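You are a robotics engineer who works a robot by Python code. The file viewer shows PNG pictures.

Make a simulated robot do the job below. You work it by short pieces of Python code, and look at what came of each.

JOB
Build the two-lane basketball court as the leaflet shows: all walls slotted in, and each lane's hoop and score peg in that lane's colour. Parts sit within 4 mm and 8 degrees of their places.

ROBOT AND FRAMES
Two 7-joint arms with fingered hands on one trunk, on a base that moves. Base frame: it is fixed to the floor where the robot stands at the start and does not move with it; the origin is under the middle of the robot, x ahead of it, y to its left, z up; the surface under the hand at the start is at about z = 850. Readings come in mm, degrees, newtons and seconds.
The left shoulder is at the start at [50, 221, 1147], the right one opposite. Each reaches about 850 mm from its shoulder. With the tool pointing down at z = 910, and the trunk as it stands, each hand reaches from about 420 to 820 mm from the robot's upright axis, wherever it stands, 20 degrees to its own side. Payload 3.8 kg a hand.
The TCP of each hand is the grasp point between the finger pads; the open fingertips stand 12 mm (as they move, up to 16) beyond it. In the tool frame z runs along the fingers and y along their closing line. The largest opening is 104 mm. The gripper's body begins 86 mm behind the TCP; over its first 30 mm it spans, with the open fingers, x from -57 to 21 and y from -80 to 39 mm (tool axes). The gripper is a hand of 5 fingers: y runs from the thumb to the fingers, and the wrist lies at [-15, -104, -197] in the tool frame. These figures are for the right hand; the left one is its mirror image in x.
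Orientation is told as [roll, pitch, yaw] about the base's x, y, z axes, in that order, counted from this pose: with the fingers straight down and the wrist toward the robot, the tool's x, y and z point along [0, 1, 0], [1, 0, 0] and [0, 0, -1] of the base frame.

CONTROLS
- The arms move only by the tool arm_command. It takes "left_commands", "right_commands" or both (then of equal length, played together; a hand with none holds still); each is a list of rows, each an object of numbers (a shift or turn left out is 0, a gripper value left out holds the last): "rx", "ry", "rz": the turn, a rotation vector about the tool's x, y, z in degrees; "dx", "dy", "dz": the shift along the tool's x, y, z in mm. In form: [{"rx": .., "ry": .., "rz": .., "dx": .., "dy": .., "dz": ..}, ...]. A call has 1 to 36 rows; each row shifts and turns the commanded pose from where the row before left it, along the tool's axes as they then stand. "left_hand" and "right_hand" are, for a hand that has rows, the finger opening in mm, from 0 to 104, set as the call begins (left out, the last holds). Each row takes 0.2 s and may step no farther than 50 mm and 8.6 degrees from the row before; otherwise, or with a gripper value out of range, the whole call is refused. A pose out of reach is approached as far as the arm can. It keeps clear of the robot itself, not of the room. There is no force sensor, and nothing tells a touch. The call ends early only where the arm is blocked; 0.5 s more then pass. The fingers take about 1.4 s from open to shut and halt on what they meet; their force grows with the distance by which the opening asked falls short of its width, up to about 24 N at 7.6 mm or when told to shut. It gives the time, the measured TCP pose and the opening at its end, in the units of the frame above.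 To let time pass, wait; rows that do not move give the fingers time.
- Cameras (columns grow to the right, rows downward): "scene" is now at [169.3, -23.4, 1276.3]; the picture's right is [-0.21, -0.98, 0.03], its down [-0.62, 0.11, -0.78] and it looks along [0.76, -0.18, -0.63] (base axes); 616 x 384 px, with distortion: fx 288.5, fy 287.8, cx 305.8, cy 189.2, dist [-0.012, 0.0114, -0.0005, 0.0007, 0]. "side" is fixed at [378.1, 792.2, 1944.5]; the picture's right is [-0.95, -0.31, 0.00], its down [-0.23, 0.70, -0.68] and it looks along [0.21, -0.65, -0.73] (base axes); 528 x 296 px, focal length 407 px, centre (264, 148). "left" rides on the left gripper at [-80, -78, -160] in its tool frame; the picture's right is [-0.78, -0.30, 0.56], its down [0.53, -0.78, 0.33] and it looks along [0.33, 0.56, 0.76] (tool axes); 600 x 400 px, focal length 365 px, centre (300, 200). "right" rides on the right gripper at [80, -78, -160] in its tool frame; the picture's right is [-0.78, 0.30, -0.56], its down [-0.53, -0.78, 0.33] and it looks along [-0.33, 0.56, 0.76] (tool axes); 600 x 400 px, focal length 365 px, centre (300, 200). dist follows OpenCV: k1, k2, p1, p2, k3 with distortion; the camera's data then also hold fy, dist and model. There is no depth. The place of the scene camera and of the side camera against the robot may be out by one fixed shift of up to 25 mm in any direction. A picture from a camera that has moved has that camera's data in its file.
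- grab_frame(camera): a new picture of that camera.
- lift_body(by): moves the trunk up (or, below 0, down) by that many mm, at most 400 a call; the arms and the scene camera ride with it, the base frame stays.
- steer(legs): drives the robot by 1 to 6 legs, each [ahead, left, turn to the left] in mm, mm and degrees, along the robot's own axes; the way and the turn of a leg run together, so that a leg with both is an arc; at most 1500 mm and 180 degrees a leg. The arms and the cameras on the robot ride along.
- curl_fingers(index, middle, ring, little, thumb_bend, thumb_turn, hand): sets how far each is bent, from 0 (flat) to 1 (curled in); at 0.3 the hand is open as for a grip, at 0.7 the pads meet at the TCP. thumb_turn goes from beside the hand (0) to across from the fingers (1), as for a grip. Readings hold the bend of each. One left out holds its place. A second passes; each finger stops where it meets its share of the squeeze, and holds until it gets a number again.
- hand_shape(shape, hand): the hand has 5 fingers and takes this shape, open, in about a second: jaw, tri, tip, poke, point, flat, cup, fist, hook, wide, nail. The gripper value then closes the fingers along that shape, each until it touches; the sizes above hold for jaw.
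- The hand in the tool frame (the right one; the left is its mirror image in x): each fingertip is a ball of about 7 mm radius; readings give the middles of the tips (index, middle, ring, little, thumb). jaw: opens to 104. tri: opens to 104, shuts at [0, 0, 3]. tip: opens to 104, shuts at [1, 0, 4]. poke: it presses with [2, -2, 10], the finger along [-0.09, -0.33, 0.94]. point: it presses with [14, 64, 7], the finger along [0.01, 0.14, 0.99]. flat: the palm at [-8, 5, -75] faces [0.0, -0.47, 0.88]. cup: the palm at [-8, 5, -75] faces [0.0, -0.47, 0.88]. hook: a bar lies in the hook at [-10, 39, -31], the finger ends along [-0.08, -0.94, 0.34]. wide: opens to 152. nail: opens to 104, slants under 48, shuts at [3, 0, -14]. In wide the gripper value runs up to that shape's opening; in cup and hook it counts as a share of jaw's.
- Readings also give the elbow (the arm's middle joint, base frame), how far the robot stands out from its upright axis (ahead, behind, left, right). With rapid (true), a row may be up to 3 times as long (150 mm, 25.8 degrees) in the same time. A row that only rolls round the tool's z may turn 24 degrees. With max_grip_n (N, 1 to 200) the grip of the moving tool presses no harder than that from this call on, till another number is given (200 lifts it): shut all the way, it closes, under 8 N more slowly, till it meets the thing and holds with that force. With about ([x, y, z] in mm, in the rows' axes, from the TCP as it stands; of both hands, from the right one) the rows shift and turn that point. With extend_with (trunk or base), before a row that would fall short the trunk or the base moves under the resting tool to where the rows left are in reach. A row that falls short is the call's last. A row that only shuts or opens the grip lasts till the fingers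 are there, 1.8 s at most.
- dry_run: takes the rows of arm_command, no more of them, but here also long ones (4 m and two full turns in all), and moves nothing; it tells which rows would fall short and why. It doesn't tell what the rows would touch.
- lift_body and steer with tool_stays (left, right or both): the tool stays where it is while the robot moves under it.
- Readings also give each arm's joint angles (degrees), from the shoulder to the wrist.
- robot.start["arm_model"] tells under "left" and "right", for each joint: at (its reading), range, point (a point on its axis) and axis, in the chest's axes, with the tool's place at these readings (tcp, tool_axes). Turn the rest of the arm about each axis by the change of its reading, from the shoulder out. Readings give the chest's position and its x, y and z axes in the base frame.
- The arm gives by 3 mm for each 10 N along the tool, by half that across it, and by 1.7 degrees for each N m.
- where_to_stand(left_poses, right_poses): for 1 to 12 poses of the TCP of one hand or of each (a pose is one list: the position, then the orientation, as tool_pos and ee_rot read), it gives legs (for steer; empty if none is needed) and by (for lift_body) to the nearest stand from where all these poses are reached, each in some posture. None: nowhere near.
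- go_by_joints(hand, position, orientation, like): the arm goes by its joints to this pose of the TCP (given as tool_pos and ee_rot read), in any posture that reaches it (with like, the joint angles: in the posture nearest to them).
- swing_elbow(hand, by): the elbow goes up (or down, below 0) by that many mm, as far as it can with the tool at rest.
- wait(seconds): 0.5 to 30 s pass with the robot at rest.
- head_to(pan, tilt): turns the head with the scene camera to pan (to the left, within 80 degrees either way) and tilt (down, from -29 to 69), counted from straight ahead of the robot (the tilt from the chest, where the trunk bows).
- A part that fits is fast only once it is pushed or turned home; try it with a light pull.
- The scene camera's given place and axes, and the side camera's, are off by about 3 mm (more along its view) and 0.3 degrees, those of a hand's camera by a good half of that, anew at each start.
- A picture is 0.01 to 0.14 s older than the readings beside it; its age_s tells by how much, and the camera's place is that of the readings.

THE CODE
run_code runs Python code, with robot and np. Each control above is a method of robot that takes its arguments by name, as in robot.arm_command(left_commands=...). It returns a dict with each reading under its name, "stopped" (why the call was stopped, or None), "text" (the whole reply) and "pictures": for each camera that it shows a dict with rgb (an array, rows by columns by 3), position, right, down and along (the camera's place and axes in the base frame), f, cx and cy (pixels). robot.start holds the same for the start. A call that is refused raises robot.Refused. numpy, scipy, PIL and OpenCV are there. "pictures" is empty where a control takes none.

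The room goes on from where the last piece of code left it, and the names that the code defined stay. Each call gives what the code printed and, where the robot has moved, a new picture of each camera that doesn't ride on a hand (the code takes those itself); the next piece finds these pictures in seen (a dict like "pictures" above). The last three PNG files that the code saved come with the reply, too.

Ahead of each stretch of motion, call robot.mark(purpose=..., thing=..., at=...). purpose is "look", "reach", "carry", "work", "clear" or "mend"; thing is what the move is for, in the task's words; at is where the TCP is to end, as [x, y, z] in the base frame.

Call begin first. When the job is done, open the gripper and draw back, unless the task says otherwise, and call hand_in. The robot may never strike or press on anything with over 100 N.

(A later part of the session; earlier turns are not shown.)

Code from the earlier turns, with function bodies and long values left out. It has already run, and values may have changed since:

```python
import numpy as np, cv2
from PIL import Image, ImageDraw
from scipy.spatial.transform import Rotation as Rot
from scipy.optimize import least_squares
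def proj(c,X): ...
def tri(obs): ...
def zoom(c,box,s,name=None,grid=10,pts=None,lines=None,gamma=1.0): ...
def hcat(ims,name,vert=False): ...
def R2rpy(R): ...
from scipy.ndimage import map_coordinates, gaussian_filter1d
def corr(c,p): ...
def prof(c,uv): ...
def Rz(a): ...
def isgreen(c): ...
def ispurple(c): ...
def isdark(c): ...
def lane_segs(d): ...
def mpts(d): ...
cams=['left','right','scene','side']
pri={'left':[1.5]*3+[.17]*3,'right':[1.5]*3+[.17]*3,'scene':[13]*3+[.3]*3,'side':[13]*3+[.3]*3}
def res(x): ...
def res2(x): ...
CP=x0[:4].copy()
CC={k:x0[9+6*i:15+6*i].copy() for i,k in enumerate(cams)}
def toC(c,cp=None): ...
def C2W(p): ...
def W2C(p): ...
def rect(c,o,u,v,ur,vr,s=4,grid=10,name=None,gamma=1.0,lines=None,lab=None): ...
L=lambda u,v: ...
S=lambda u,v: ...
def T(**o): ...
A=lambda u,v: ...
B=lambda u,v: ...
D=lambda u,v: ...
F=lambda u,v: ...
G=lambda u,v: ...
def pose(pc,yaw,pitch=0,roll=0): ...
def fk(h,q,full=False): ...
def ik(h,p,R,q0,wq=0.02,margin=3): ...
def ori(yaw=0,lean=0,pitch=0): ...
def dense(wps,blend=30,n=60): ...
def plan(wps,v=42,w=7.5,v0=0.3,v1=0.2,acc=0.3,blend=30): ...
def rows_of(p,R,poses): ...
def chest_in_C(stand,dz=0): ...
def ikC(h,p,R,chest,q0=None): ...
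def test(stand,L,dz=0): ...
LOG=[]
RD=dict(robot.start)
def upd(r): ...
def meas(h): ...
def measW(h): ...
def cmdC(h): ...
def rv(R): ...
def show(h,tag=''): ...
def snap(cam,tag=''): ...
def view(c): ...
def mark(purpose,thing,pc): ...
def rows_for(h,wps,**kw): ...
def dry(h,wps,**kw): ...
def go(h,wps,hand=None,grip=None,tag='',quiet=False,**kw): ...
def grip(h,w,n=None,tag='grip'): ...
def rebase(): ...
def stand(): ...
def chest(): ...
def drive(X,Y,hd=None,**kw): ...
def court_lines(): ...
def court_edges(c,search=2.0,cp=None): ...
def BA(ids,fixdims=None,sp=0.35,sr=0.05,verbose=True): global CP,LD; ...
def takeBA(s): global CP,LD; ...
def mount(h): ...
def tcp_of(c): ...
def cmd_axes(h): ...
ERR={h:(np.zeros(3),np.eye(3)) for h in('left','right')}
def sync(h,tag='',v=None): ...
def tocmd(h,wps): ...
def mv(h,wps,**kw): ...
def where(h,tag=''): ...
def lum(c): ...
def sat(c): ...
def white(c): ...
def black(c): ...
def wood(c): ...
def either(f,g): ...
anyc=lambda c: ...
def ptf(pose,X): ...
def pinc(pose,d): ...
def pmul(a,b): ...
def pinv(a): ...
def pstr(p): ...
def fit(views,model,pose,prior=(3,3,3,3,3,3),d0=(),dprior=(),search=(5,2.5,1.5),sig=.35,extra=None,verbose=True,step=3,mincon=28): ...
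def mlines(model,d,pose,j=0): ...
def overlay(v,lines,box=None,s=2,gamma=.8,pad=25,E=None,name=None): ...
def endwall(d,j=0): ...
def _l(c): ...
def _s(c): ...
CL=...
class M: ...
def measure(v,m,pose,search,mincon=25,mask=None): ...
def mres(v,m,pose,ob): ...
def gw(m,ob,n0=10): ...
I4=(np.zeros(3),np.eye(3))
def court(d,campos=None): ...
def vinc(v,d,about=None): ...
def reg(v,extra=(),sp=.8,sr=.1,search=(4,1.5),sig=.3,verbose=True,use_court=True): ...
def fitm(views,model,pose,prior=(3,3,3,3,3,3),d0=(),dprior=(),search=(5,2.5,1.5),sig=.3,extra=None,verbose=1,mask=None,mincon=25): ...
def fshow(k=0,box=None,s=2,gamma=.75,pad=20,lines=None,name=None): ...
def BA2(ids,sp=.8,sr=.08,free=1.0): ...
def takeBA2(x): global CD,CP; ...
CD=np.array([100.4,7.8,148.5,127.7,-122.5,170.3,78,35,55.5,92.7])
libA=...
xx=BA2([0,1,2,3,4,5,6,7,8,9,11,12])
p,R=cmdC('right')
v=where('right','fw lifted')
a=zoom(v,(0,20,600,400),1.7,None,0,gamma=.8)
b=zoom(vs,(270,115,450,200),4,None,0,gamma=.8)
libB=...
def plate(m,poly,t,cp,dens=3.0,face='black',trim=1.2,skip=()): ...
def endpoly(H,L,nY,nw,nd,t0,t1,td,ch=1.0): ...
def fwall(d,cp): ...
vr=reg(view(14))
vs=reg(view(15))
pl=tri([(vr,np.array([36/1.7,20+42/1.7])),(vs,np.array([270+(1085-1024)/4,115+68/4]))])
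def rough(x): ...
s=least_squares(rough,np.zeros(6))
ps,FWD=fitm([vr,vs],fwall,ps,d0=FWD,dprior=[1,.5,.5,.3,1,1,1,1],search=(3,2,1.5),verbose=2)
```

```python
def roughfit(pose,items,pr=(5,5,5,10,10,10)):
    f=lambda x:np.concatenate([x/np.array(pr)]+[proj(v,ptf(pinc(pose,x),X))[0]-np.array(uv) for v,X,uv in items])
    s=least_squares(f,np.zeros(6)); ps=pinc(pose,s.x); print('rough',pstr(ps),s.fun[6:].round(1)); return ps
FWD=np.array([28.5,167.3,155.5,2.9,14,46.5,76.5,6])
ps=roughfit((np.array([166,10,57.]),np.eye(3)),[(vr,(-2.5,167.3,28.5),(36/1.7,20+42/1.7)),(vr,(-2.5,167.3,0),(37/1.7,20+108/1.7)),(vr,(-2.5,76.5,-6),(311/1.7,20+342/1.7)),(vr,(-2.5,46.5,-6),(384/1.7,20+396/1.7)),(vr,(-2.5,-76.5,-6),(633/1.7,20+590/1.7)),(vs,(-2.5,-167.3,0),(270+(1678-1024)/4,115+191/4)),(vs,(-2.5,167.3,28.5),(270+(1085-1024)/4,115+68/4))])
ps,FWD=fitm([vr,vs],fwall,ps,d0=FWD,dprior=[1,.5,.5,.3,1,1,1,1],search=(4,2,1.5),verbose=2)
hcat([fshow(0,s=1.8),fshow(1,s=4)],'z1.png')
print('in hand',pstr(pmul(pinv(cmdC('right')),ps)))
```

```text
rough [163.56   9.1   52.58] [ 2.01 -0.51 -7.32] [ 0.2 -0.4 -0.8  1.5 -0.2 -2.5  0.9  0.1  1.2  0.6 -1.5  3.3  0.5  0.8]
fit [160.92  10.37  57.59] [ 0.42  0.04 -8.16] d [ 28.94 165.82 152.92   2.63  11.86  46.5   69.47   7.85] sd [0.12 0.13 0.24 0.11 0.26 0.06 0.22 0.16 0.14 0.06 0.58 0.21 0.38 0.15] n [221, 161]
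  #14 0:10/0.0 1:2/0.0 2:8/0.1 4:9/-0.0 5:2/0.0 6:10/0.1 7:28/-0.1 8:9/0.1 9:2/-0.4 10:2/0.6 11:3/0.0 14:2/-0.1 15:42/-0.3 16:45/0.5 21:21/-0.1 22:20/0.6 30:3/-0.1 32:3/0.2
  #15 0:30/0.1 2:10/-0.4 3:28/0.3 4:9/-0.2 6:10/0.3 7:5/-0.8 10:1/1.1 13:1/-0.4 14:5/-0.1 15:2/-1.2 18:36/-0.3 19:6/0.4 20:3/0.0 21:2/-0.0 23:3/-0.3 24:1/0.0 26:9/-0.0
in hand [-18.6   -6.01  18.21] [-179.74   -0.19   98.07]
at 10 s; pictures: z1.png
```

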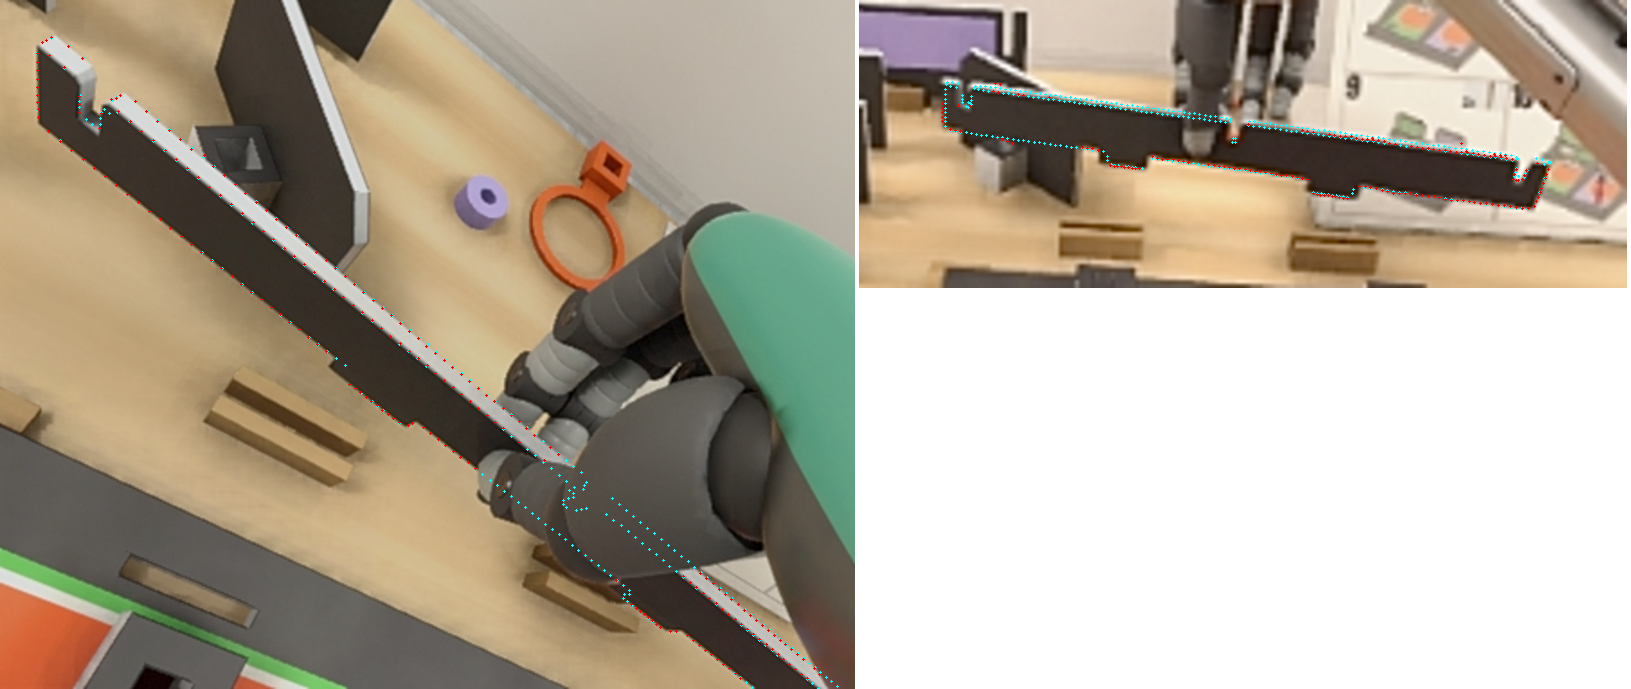

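```python
def faceview(v,ps,ur,vr_,s=5,poly=None,sx=-1,t=5.,gamma=.7,grid=10):
    L=None if poly is None else [[(-p[0],p[1]) for p in poly+poly[:1]]]
    return rect(v,ptf(ps,(sx*t/2,0,0)),-ps[1][:,1],ps[1][:,2],ur,vr_,s,grid,gamma=gamma,lines=L)
hcat([faceview(v,ps,(-175,175),(-14,36),5,endpoly(*FWD)) for v in(vr,vs)],'z1.png',True)
```

```text
at 10 s; pictures: z1.png
```

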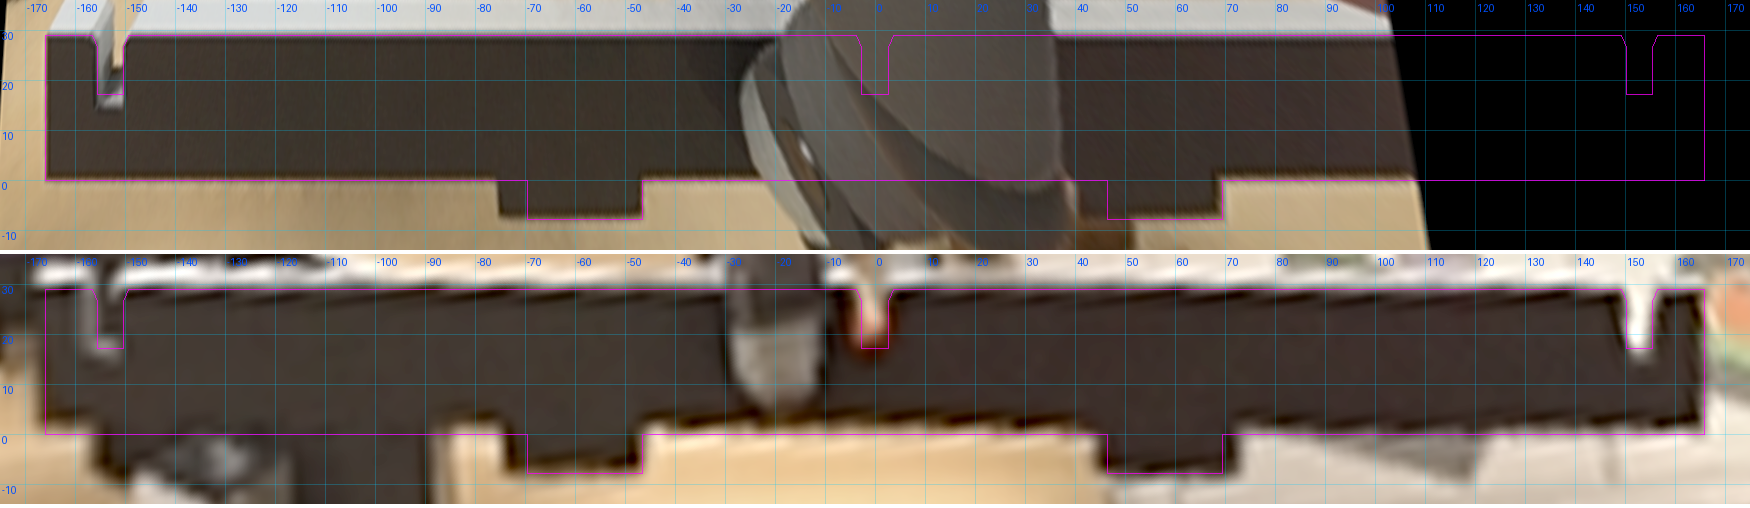

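```python
libB=libB.replace("elif vis>.15:","else:").replace("if vis>0.04:","if vis>0.0:").replace("elif vis<-0.02:","else:")
exec(libB); open('libB.py','w').write(libB)
FWD=np.array([28.8,167.0,154.3,2.9,14,45,75,8])
ps=roughfit((np.array([163.5,10,57.]),Rz(-8)),[(vr,(-2.5,167,28.8),(36/1.7,20+42/1.7)),(vr,(-2.5,167,0),(37/1.7,20+108/1.7)),(vr,(-2.5,75,-8),(311/1.7,20+342/1.7)),(vr,(-2.5,45,-8),(384/1.7,20+396/1.7)),(vr,(-2.5,-75,-8),(633/1.7,20+590/1.7)),(vs,(-2.5,-167,0),(270+(1678-1024)/4,115+191/4)),(vs,(-2.5,167,28.8),(270+(1085-1024)/4,115+68/4))])
ps,FWD=fitm([vr,vs],fwall,ps,d0=FWD,dprior=[.5,.3,.3,.3,1,.5,.5,1],search=(4,3,2,1.5),verbose=2)
hcat([faceview(v,ps,(-175,175),(-14,36),5,endpoly(*FWD)) for v in(vr,vs)],'z1.png',True)
print('in hand',pstr(pmul(pinv(cmdC('right')),ps)))
```

```text
rough [163.52  10.15  54.32] [ 0.55 -0.56 -7.87] [-0.4 -1.3  0.3  1.7 -0.1 -1.5  0.9  0.9  0.2  0.1 -1.2  1.5  0.   1.3]
fit [161.12  10.65  57.22] [ 0.16  0.31 -8.3 ] d [ 28.81 166.06 153.02   2.65  11.99  46.04  75.09   7.76] sd [0.13 0.14 0.25 0.12 0.28 0.07 0.22 0.19 0.15 0.05 0.58 0.23 0.2  0.15] n [220, 166]
  #14 0:9/0.1 2:7/0.2 4:9/-0.0 5:2/0.1 6:10/0.0 7:2/-0.1 8:30/-0.1 9:9/0.1 10:2/-0.4 11:2/0.4 12:3/-0.0 15:2/-0.1 16:43/-0.3 17:44/0.4 22:21/-0.1 23:19/0.7 31:3/-0.1 33:3/0.2
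  #15 0:30/-0.0 1:2/0.7 2:10/-0.4 3:2/-0.8 4:28/0.4 5:1/-0.1 6:8/-0.0 7:1/0.3 8:8/0.5 9:4/-0.6 12:1/1.1 15:1/-0.4 16:5/-0.5 18:3/0.3 21:3/-0.2 22:36/-0.3 23:5/0.4 24:3/-0.1 25:2/-0.0 27:3/-0.1 28:1/0.1 30:9/-0.1
in hand [-18.32  -5.81  18.58] [-180.     -0.46   98.21]
at 10 s; pictures: z1.png
```

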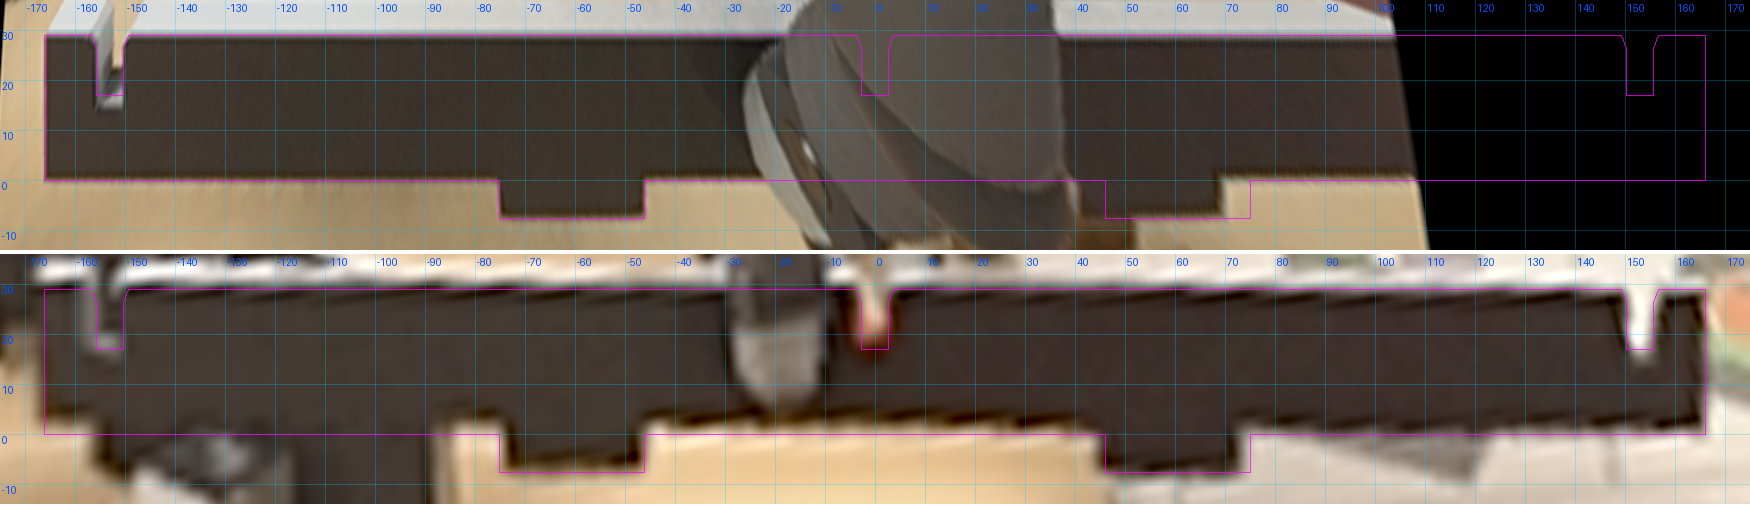

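```python
FWD=np.array([29.3,168.0,155.5,2.8,14,46,76,8])
ps=roughfit((np.array([163.5,10,54.]),Rz(-8)),[(vr,(-2.5,168,29.3),(36/1.7,20+42/1.7)),(vr,(-2.5,168,0),(37/1.7,20+108/1.7)),(vr,(-2.5,76,-8),(311/1.7,20+342/1.7)),(vr,(-2.5,46,-8),(384/1.7,20+396/1.7)),(vr,(-2.5,-76,-8),(633/1.7,20+590/1.7))],pr=(10,10,10,10,10,10))
ps,FWD=fitm([vr],fwall,ps,d0=FWD,dprior=[1,1,.05,.3,1,1,1,1],search=(5,3,2,1.5),verbose=2,prior=(5,5,5,5,5,5))
hcat([faceview(v,ps,(-175,175),(-14,36),5,endpoly(*FWD)) for v in(vr,vs)],'z1.png',True)
print('in hand',pstr(pmul(pinv(cmdC('right')),ps)))
```

```text
rough [163.9    8.82  52.43] [ 1.49 -1.62 -7.61] [-0.4 -1.   0.3  1.5  0.1 -1.3  0.7  0.9 -0.6  0.1]
fit [163.93   9.83  51.02] [ 0.63  0.46 -8.06] d [ 29.74 168.85 155.5    2.74  14.    45.15  75.26   7.88] sd [0.1  0.21 0.23 0.24 0.53 0.13 0.48 0.14 0.05 0.07 1.   0.2  0.26 0.21] n [229]
  #14 0:11/0.1 1:2/-0.1 2:7/0.0 3:2/-0.0 4:10/0.0 5:2/0.0 6:10/-0.0 7:2/0.1 8:30/-0.1 9:9/0.2 10:2/-0.2 11:2/0.3 12:3/-0.0 15:2/-0.3 16:43/-0.2 17:45/0.3 22:21/-0.1 23:20/0.3 31:3/-0.2 33:3/0.1
in hand [-19.15  -3.02  24.78] [-179.52   -0.6    97.97]
at 10 s; pictures: z1.png
```

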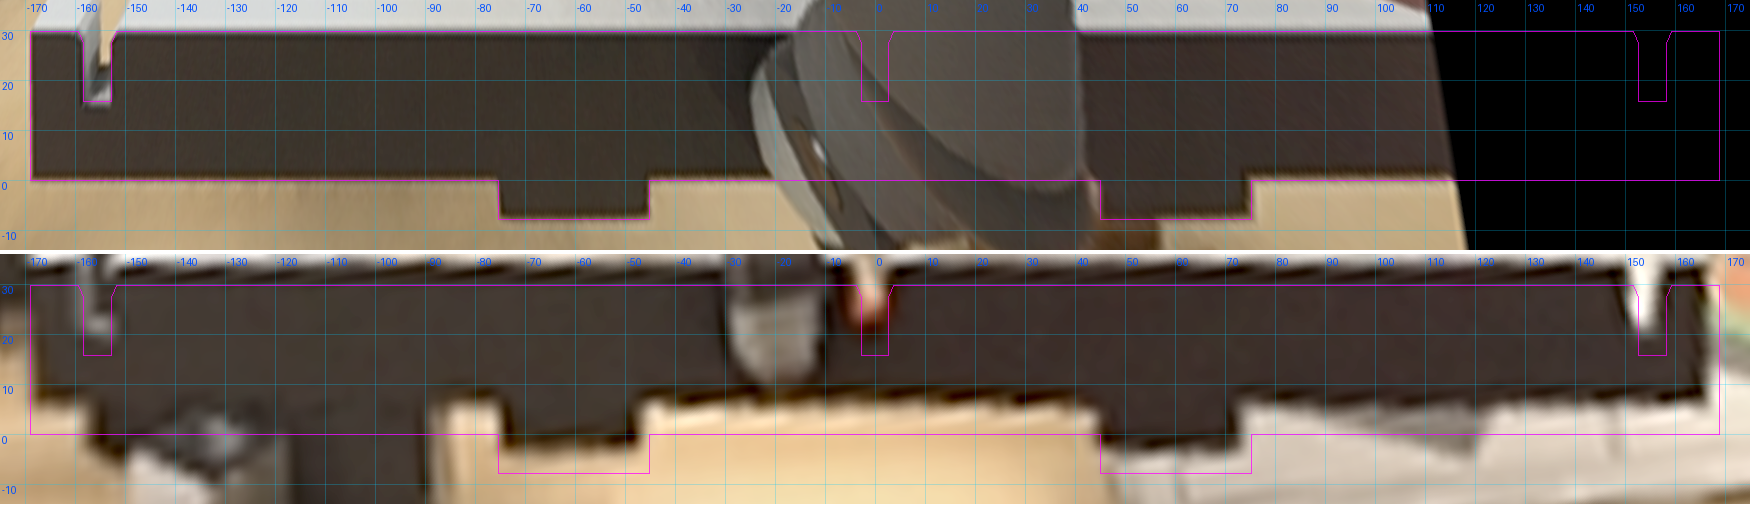

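```python
G=pmul(pinv(cmdC('right')),ps)
def handfor(part,G): return pmul(part,pinv(G))
hp=handfor((np.array([-107.8,0,17.]),np.eye(3)),G); print(pstr(hp),R2rpy(hp[1]))
wp=[(hp[0]*[1,1,0]+[25,0,74],hp[1],40),hp]
go('right',wp,v=36)
print(RD['right_fingertips'],RD['right_joint angles'])
vr=reg(snap('right','fw over')); vs=reg(snap('scene','fw over'))
ps=fitm([vr],lambda d,cp:fwall(FWD,cp),pmul(cmdC('right'),G),search=(8,4,2,1.5),verbose=2,prior=(5,5,5,3,3,3))
a=fshow(0,box=(0,0,600,400),s=2); b=faceview(vs,ps,(-175,175),(-24,36),3.4,endpoly(*FWD))
hcat([a,b],'z1.png',True)
print('in hand',pstr(pmul(pinv(cmdC('right')),ps)))
```

```text
[-107.72   19.59   41.62] [179.47   0.55  97.97] [-0.55 -0.53  7.98]
 r at [-107.1   19.1   40.2] rpy [-0.5 -0.3  7.8] | meas-cmd [ 0.6 -0.5 -1.4] [ 0.02  0.24 -0.17] w 0.0 t 12.6 
[[4.7, 6.9, 4.2], [-11.0, 4.4, 3.5], [-27.2, 1.7, -1.1], [-41.7, 2.2, -12.5], [0.9, -7.8, 3.1]] [42.4, 57.5, -39.0, 134.9, 35.9, -92.8, 62.4]
reg #16 right [ 1.31  0.02  1.99 -0.06 -0.1  -0.14] sd [0.12 0.35 0.22 0.05 0.04 0.05] n [300] rms 0.18
reg #17 scene [-0.19  0.01 -0.   -0.02 -0.02  0.  ] sd [0.41 0.6  0.51 0.06 0.05 0.06] n [200] rms 0.22
fit [-107.93   -0.14   21.39] [-1.13  0.82 -4.15]  sd [0.14 0.24 0.25 0.2  0.16 0.12] n [157]
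  #16 0:2/0.2 2:2/-0.3 3:1/0.1 4:2/0.2 8:17/-0.0 9:9/0.1 10:2/-0.0 11:2/0.3 12:3/0.1 15:2/-0.1 16:35/-0.1 17:36/0.1 22:18/-0.1 23:20/0.1 31:3/-0.2 33:3/0.9
in hand [-19.32  -3.14  20.39] [179.3   -1.46 102.12]
at 13 s; pictures: scene, side, z1.png
```

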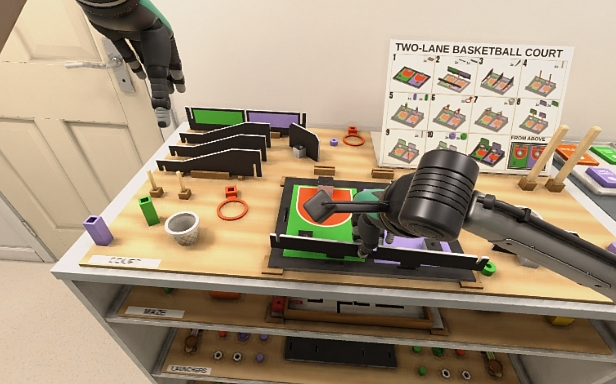

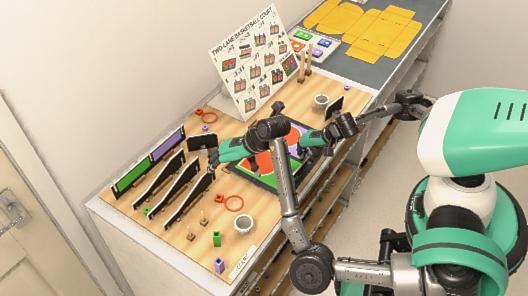

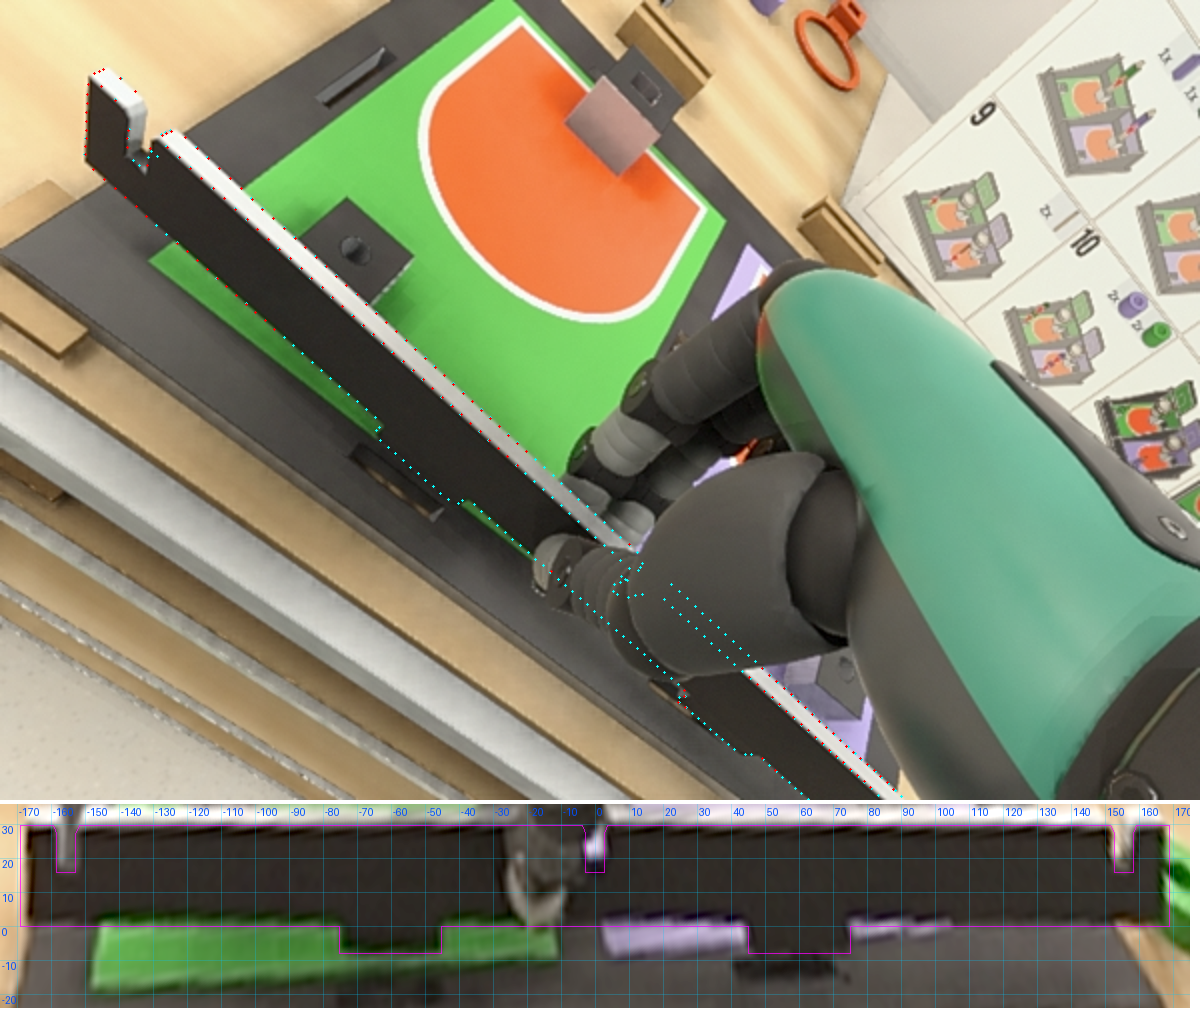

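```python
xx=BA2([0,1,2,3,4,5,6,7,8,9,11,12,14,15,16,17]); takeBA2(xx)
vr=reg(view(16)); vs=reg(view(17))
ps=fitm([vr],lambda d,cp:fwall(FWD,cp),ps,search=(4,2,1.5),verbose=1,prior=(5,5,5,3,3,3))
ps2=fitm([vr,vs],lambda d,cp:fwall(FWD,cp),ps,search=(2,1.5),verbose=2,prior=(5,5,5,3,3,3))
a=rect(vr,(0,0,0),(0,-1,0),(1,0,0),(-85,-35),(-118,-95),12,5,gamma=.5)
b=rect(reg(view(5)),(0,0,0),(0,-1,0),(1,0,0),(35,85),(-118,-95),12,5,gamma=.5)
c_=rect(vr,(0,0,0),(0,-1,0),(1,0,0),(-172,-140),(-25,30),6,5,gamma=.5)
hcat([a,b,c_],'z1.png')
```

```text
CP [ 622.48 -158.72  872.    -15.48] +- [1.63 1.21 1.79 0.11]
CD [ 100.08    7.67  147.97  127.34 -122.48  169.49   77.84   34.85   55.56   92.41] +- [0.2 0.  0.3 0.3 2.  0.3 0.1 0.1 0.1 0.2]
[[-0.12  1.15 -1.9   0.11  0.06 -0.15]
 [ 0.07 -0.63  1.59  0.2   0.11 -0.05]
 [10.55 -3.22 13.05  0.18 -0.08  0.04]
 [-9.1  -7.67 16.66 -0.16  0.45  0.03]]
0 left start [ 0.05  0.16  0.2  -0.   -0.05  0.01] 271
1 right start [ 0.1   0.06  0.8   0.04 -0.01 -0.05] 423
2 scene start [-0.02  0.04  0.05  0.02 -0.02  0.  ] 522
3 side start [ 0.  0.  0.  0. -0.  0.] 229
4 left S1 [-0.51 -0.22 -0.01 -0.02  0.01 -0.  ] 57
5 right S1 [ 0.06 -0.03  0.58 -0.04 -0.02  0.04] 550
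6 scene S1 [ 0.08  0.05 -0.02 -0.    0.01  0.  ] 527
7 side S1 [-0. -0. -0. -0.  0. -0.] 267
8 right fw hover [-0.45 -0.   -0.82  0.02  0.03  0.03] 87
9 scene fw hover [-0.02 -0.04 -0.03  0.    0.01 -0.  ] 520
11 right fw pre [ 0.23 -0.   -0.08  0.   -0.01 -0.02] 70
12 right fw gripped [-0.73  0.   -1.78 -0.    0.02  0.05] 69
14 right fw lifted [ 0.22 -0.   -0.74  0.01 -0.    0.04] 78
15 scene fw lifted [-0.08 -0.09  0.04  0.    0.   -0.  ] 518
16 right fw over [ 1.01  0.07  1.67 -0.03 -0.07 -0.11] 300
17 scene fw over [-0.01  0.01 -0.02 -0.02 -0.01  0.  ] 204
reg #16 right [ 0.99  0.15  1.62 -0.04 -0.08 -0.12] sd [0.12 0.33 0.21 0.05 0.04 0.04] n [300] rms 0.16
reg #17 scene [-0.14  0.04 -0.03 -0.02 -0.02  0.  ] sd [0.4  0.59 0.51 0.06 0.05 0.06] n [200] rms 0.22
fit [-108.11   -0.13   21.59] [-1.11  0.79 -4.13]  sd [0.11 0.23 0.19 0.19 0.15 0.12] n [157]
fit [-108.15   -0.33   21.9 ] [-1.06  0.59 -4.07]  sd [0.11 0.14 0.17 0.11 0.13 0.07] n [156, 239]
  #16 0:3/-0.0 2:2/-0.6 3:1/-0.1 4:1/-0.1 8:17/-0.1 9:9/0.1 10:2/-0.0 11:2/0.4 12:3/0.1 15:2/-0.2 16:34/-0.1 17:36/0.2 22:18/0.0 23:20/0.3 31:3/-0.0 33:3/0.8
  #17 0:19/0.3 1:1/0.1 3:2/-0.7 4:15/0.2 8:14/0.2 9:9/0.7 10:1/0.0 11:2/-0.2 12:3/0.3 15:1/0.4 16:22/-0.2 17:31/-0.2 18:2/0.1 21:2/-0.3 22:47/-0.1 23:47/-0.1 24:2/0.7 27:2/-0.6 28:1/-0.1 29:2/-0.2 30:6/0.8 31:2/0.3 32:1/0.2 33:3/-0.1 34:2/0.2
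reg #5 right [ 0.04  0.01  0.6  -0.04 -0.02  0.04] sd [0.48 0.4  0.3  0.04 0.06 0.03] n [548] rms 0.09
at 13 s; pictures: z1.png
```

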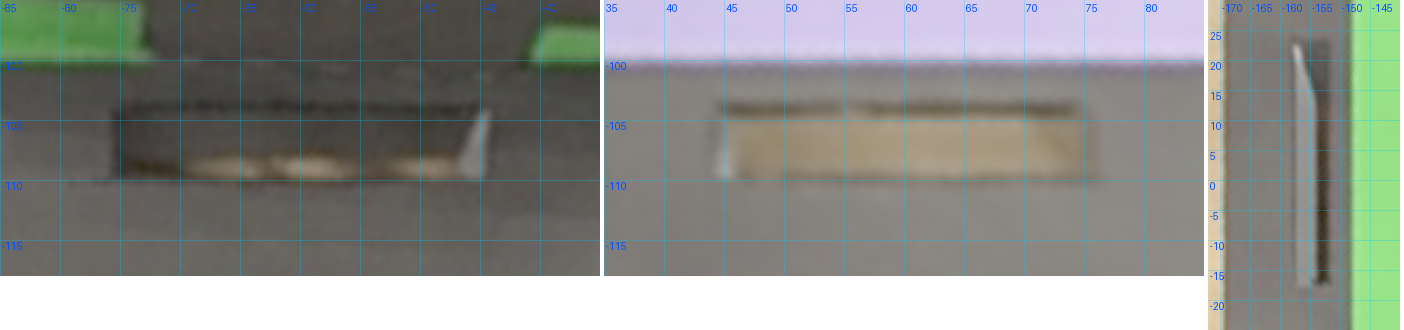

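```python
def place(h,cur,tgt,via=(),**kw):
    """move the held part from its seen pose to the wanted one"""
    G=pmul(pinv(cmdC(h)),cur)
    return go(h,[handfor(t,G) for t in list(via)+[tgt]],**kw)
def at(x,y,z,yaw=0): return (np.array([x,y,z],float),Rz(yaw))
place('right',ps2,at(-106.85,0,11),v=8,w=2.5)
print(RD['right_fingertips'])
vr=reg(snap('right','fw near')); vs=reg(snap('scene','fw near'))
ps=fitm([vr],lambda d,cp:fwall(FWD,cp),at(-106.85,0,11),search=(6,3,2,1.5),verbose=1,prior=(5,5,5,3,3,3))
ps2=fitm([vr,vs],lambda d,cp:fwall(FWD,cp),ps,search=(2,1.5),verbose=1,prior=(5,5,5,3,3,3))
fshow(0,box=(20,20,450,400),s=2.4,gamma=.55,name='z1.png')
print('in hand',pstr(pmul(pinv(cmdC('right')),ps2)))
```

```text
r at [-107.5   18.4   30.8] rpy [-0.1 -1.5 12.1] | meas-cmd [ 0.5 -0.9 -0.6] [-0.41 -0.27  0.07] w 0.2 t 13.8 
[[4.7, 6.9, 4.2], [-11.0, 4.4, 3.5], [-27.0, 2.7, 0.0], [-41.7, 2.2, -12.5], [-0.3, -7.9, 3.0]]
reg #18 right [-0.32  0.04  2.5  -0.07  0.02 -0.05] sd [0.18 0.33 0.22 0.05 0.04 0.04] n [248] rms 0.17
reg #19 scene [ 0.08 -0.16  0.05 -0.01 -0.    0.01] sd [0.66 0.63 0.59 0.07 0.06 0.06] n [174] rms 0.29
fit [-106.88    0.34   11.59] [-0.45  0.66  1.16]  sd [0.63 0.46 1.09 0.3  0.26 0.19] n [134]
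fit [-106.34   -0.04   11.42] [ 0.01 -0.04  1.48]  sd [0.16 0.16 0.18 0.13 0.29 0.08] n [134, 198]
in hand [-19.42  -2.86  19.82] [179.42  -1.2  100.53]
at 14 s; pictures: scene, side, z1.png
```

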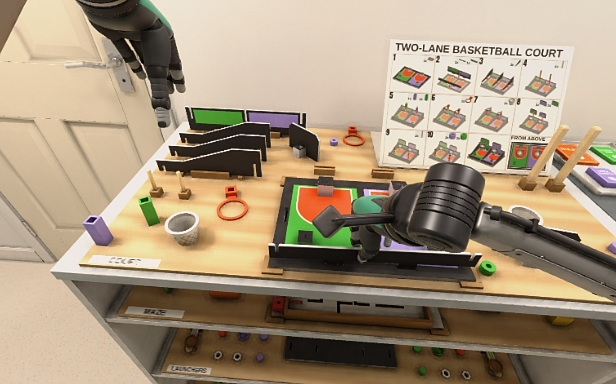

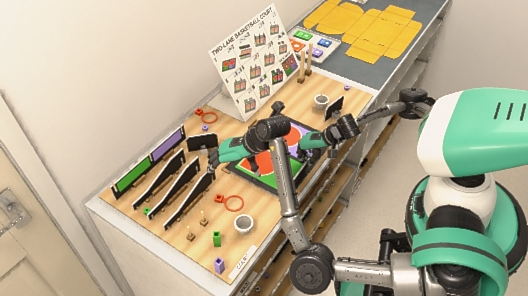

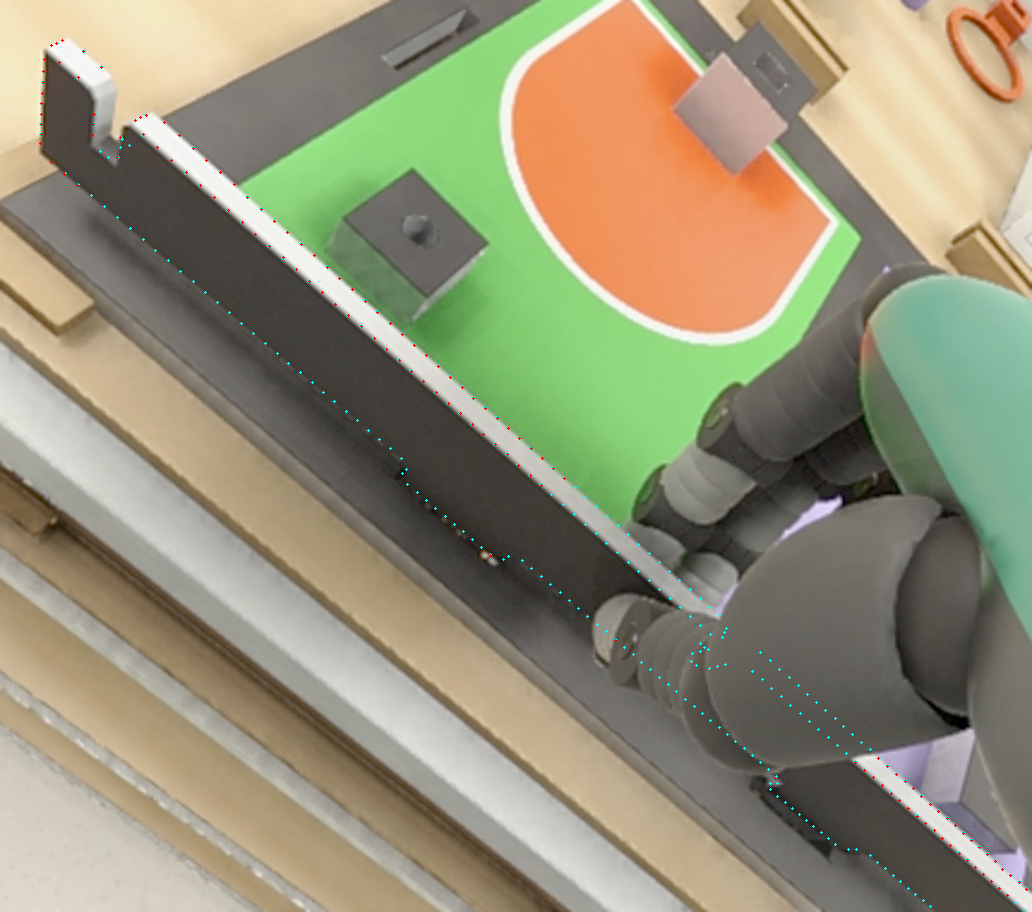

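```python
def lookwall(h,model,guess,tag,search=(5,3,2,1.5),extra=()):
    vr=reg(snap(h,tag),extra=extra,sp=1.5); vs=reg(snap('scene',tag),extra=extra,verbose=False)
    ps=fitm([vr],model,guess,search=search,verbose=1,prior=(3,3,3,3,3,3),mincon=18)
    ps2=fitm([vr,vs],model,ps,search=(2,1.5),verbose=1,prior=(5,5,5,3,3,3),mincon=18)
    print('in hand',pstr(pmul(pinv(cmdC(h)),ps2)))
    return ps2,vr,vs
FW=lambda d,cp:fwall(FWD,cp)
place('right',ps2,at(-106.85,0,9.3),v=2,w=.6)
ps2,vr,vs=lookwall('right',FW,at(-106.85,0,9.3),'fw nearer')
```

```text
r at [-109.1   18.9   28.3] rpy [ 0.1 -1.3 10.6] | meas-cmd [-1.1 -0.5 -1. ] [-0.25 -0.06  0.05] w 0.2 t 15.4 
reg #20 right [ 0.56  0.57  1.61 -0.01 -0.07 -0.13] sd [0.18 0.33 0.23 0.05 0.04 0.05] n [249] rms 0.15
fit [-107.25    0.53    8.77] [-0.29  0.58 -0.15]  sd [1.19 0.59 1.59 0.48 0.6  0.31] n [123]
fit [-106.94   -0.32    9.23] [ 0.28 -0.43  0.23]  sd [0.18 0.19 0.22 0.15 0.32 0.09] n [123, 192]
in hand [-19.72  -3.01  19.88] [179.7   -0.77 100.3 ]
at 15 s; pictures: scene, side
```

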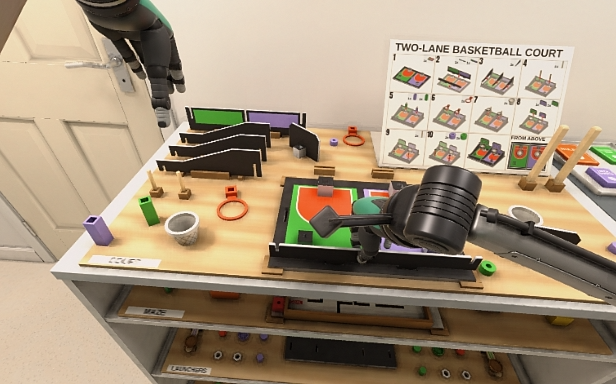

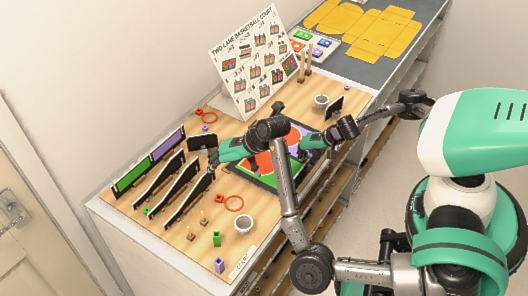

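```python
cur=(ps2[0]+[0,.15,0],Rz(0.15))
place('right',cur,at(-106.85,0,3.0),v=2.5,w=.6)
ps2,vr,vs=lookwall('right',FW,at(-106.85,0,3.),'fw in')
fshow(0,box=(20,20,450,400),s=1.6,gamma=.55,name='z1.png')
```

```text
r at [-107.4   18.4   26.3] rpy [ 0.1 -1.6 10.5] | meas-cmd [ 0.5 -1.2  3.2] [-0.19 -0.35  0.1 ] w 0.0 t 16.9 
reg #22 right [ 0.63  1.39  1.63 -0.   -0.03 -0.12] sd [0.18 0.33 0.3  0.06 0.05 0.05] n [247] rms 0.18
fit [-105.27    0.43    5.82] [ 0.29 -0.83  1.66]  sd [0.7  0.49 1.11 0.27 0.3  0.16] n [115]
fit [-105.97   -0.45    7.41] [ 0.32 -1.2   1.7 ]  sd [0.17 0.17 0.21 0.14 0.3  0.08] n [113, 171]
in hand [-20.14  -2.11  15.49] [179.78  -0.02  98.67]
at 17 s; pictures: scene, side, z1.png
```

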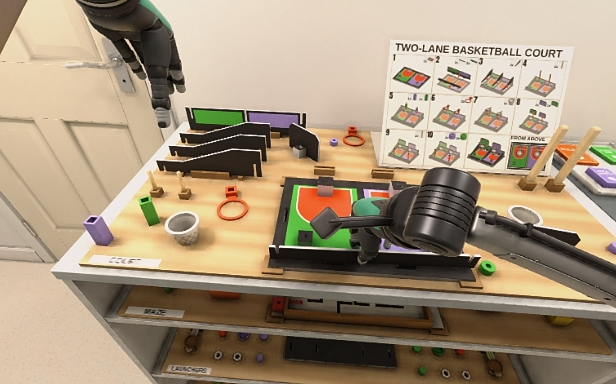

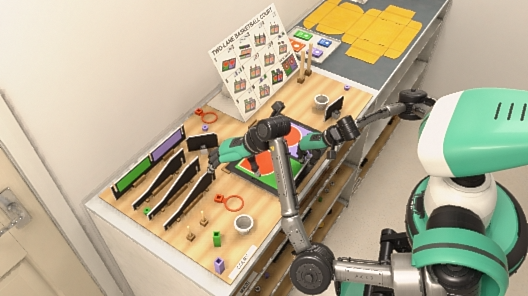

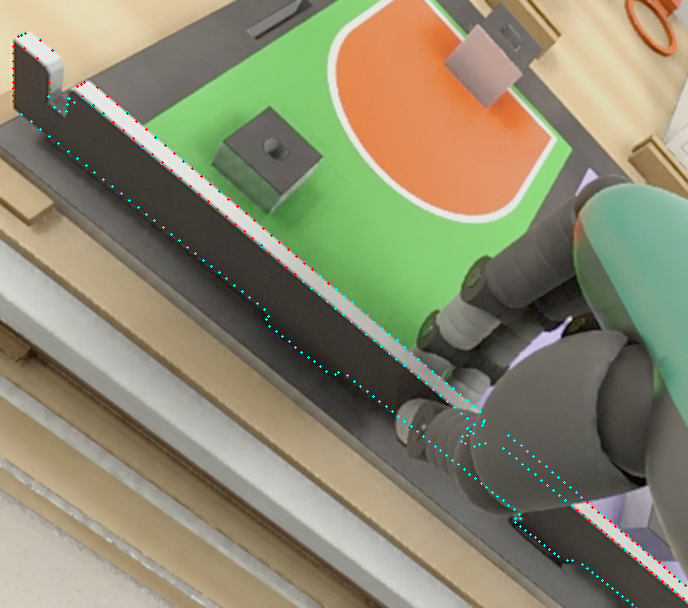

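```python
print(RD['right_fingertips'])
mark('work','front wall',(-107.5,19,20))
p,R=cmdC('right')
G=pmul(pinv((p+[0,0,4.2],R)),(ps2[0],Rz(1.7)))   # seat in the hand with the press taken off
go('right',[(p+[0,0,3.6],R,0.5),handfor(at(-106.9,0,6.6),G)],v=2,w=.5)
print(RD['right_fingertips'])
ps2,vr,vs=lookwall('right',FW,at(-106.85,0,7.),'fw in2')
a=zoom(vr,(160,190,260,280),5,None,0,gamma=.45); b=zoom(vr,(310,310,410,400),5,None,0,gamma=.45); c_=zoom(vs,(300,240,440,280),6,None,0,gamma=.5)
hcat([a,b,c_],'z1.png')
```

```text
[[6.5, 6.9, 3.8], [-9.9, 4.8, 3.8], [-27.0, 2.7, 0.0], [-41.7, 2.2, -12.5], [-0.3, -9.5, 3.2]]
 r at [-108.8   18.9   27.5] rpy [ 0.4 -1.2  8.9] | meas-cmd [-0.6 -1.2  1. ] [0.03 0.09 0.21] w 0.0 t 18.8 
[[5.1, 6.3, 3.4], [-9.8, 3.7, 4.0], [-27.0, 2.7, 0.0], [-41.7, 2.2, -12.5], [-0.3, -9.5, 3.2]]
reg #24 right [ 0.56 -1.18  1.22 -0.13 -0.1  -0.05] sd [0.19 0.35 0.31 0.06 0.06 0.05] n [253] rms 0.17
fit [-107.21    1.31    6.09] [ 0.64 -1.66  1.  ]  sd [0.71 0.43 1.16 0.29 0.28 0.17] n [133]
fit [-107.2     0.38    6.91] [ 1.17 -2.45  1.31]  sd [0.27 0.16 0.28 0.15 0.35 0.09] n [134, 180]
in hand [-19.74  -2.43  19.38] [-179.35    1.21   97.35]
at 19 s; pictures: scene, side, z1.png
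```

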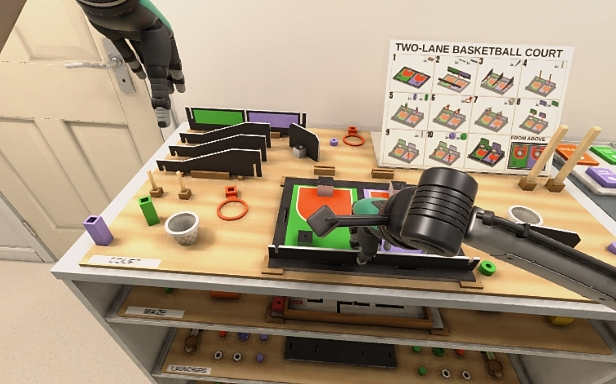

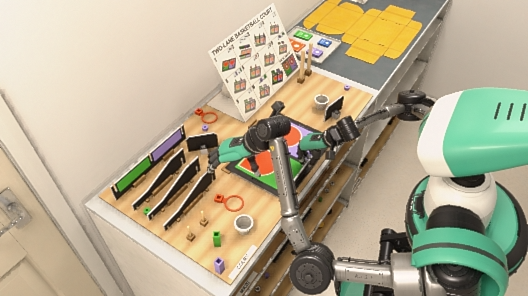

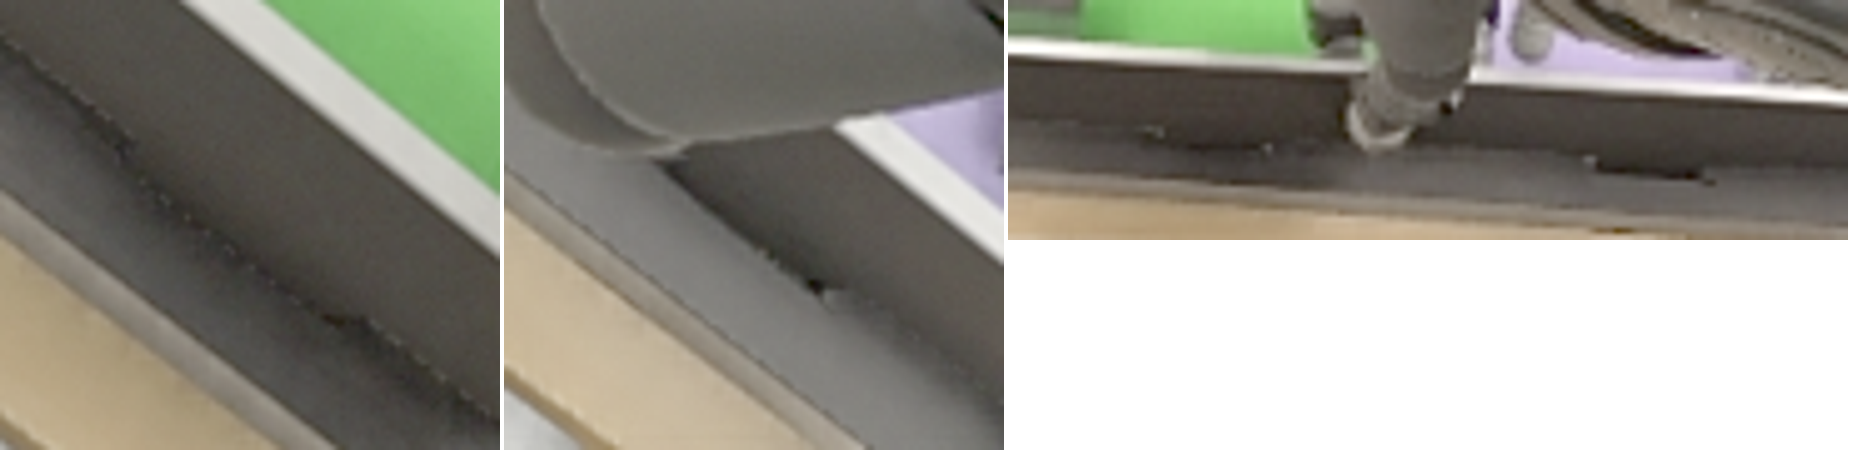

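```python
p,R=cmdC('right')
go('right',[(p+[1.8,-.2,-.3],R,0.3),(p+[1.9,-.2,-2.5],R)],v=1,w=.5)
ps2,vr,vs=lookwall('right',FW,at(-106.85,0,5.),'fw in3')
```

```text
r at [-108.3   19.7   26.2] rpy [ 0.4 -1.2  8.9] | meas-cmd [-2.  -0.1  2.2] [0.03 0.09 0.21] w 0.0 t 20.3 
reg #26 right [ 0.77 -0.13  2.63 -0.04 -0.08 -0.05] sd [0.19 0.32 0.31 0.06 0.06 0.05] n [250] rms 0.17
fit [-106.85    1.07    6.59] [0.56 1.79 0.81]  sd [0.72 0.41 1.16 0.28 0.29 0.18] n [136]
fit [-106.4     0.66    6.61] [1.   1.04 1.11]  sd [0.2  0.15 0.21 0.13 0.35 0.08] n [137, 187]
in hand [-19.09  -3.4   17.16] [-179.52   -2.27   97.58]
at 20 s; pictures: scene, side
```

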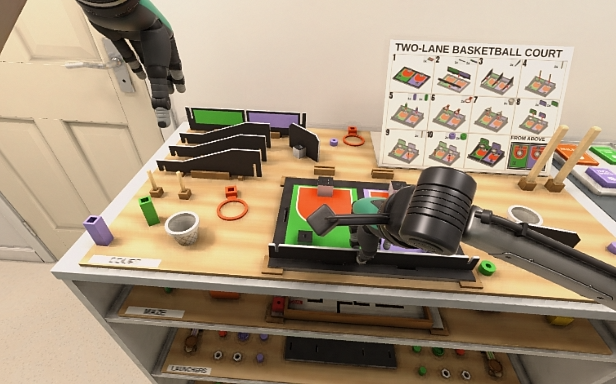

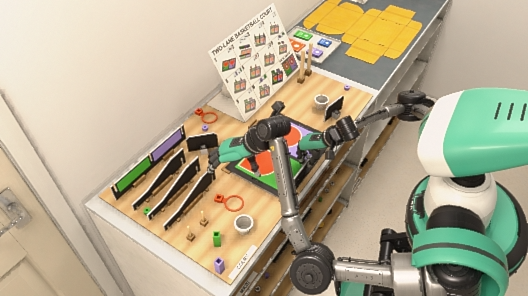

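```python
p,R=cmdC('right')
go('right',[(p+[0,0,3.7],R)],v=2,w=.5)
print(RD['right_fingertips'])
ps2,vr,vs=lookwall('right',FW,at(-106.85,0,7.),'fw in4')
a=zoom(vr,(160,190,260,280),5,None,0,gamma=.45); b=zoom(vr,(310,310,410,400),5,None,0,gamma=.45); c_=zoom(vs,(300,240,440,280),6,None,0,gamma=.5)
hcat([a,b,c_],'z1.png')
```

```text
r at [-106.5   19.3   27.1] rpy [ 0.3 -1.1  8.9] | meas-cmd [-0.2 -0.6 -0.6] [-0.08  0.18  0.2 ] w 0.0 t 21.4 
[[6.7, 6.7, 4.8], [-9.8, 3.7, 4.0], [-26.7, 1.8, -0.4], [-41.7, 2.2, -12.5], [0.7, -9.2, 2.7]]
reg #28 right [-0.15  0.55  0.94 -0.07  0.04 -0.06] sd [0.18 0.33 0.26 0.06 0.05 0.05] n [256] rms 0.17
fit [-106.34    1.41    6.47] [-0.    0.26  0.13]  sd [0.99 0.49 1.41 0.38 0.47 0.23] n [128]
fit [-106.47    0.47    7.54] [ 0.4  -0.57  0.39]  sd [0.22 0.17 0.27 0.14 0.27 0.09] n [130, 196]
in hand [-19.29  -3.56  19.92] [179.87  -0.66  98.28]
at 21 s; pictures: scene, side, z1.png
```

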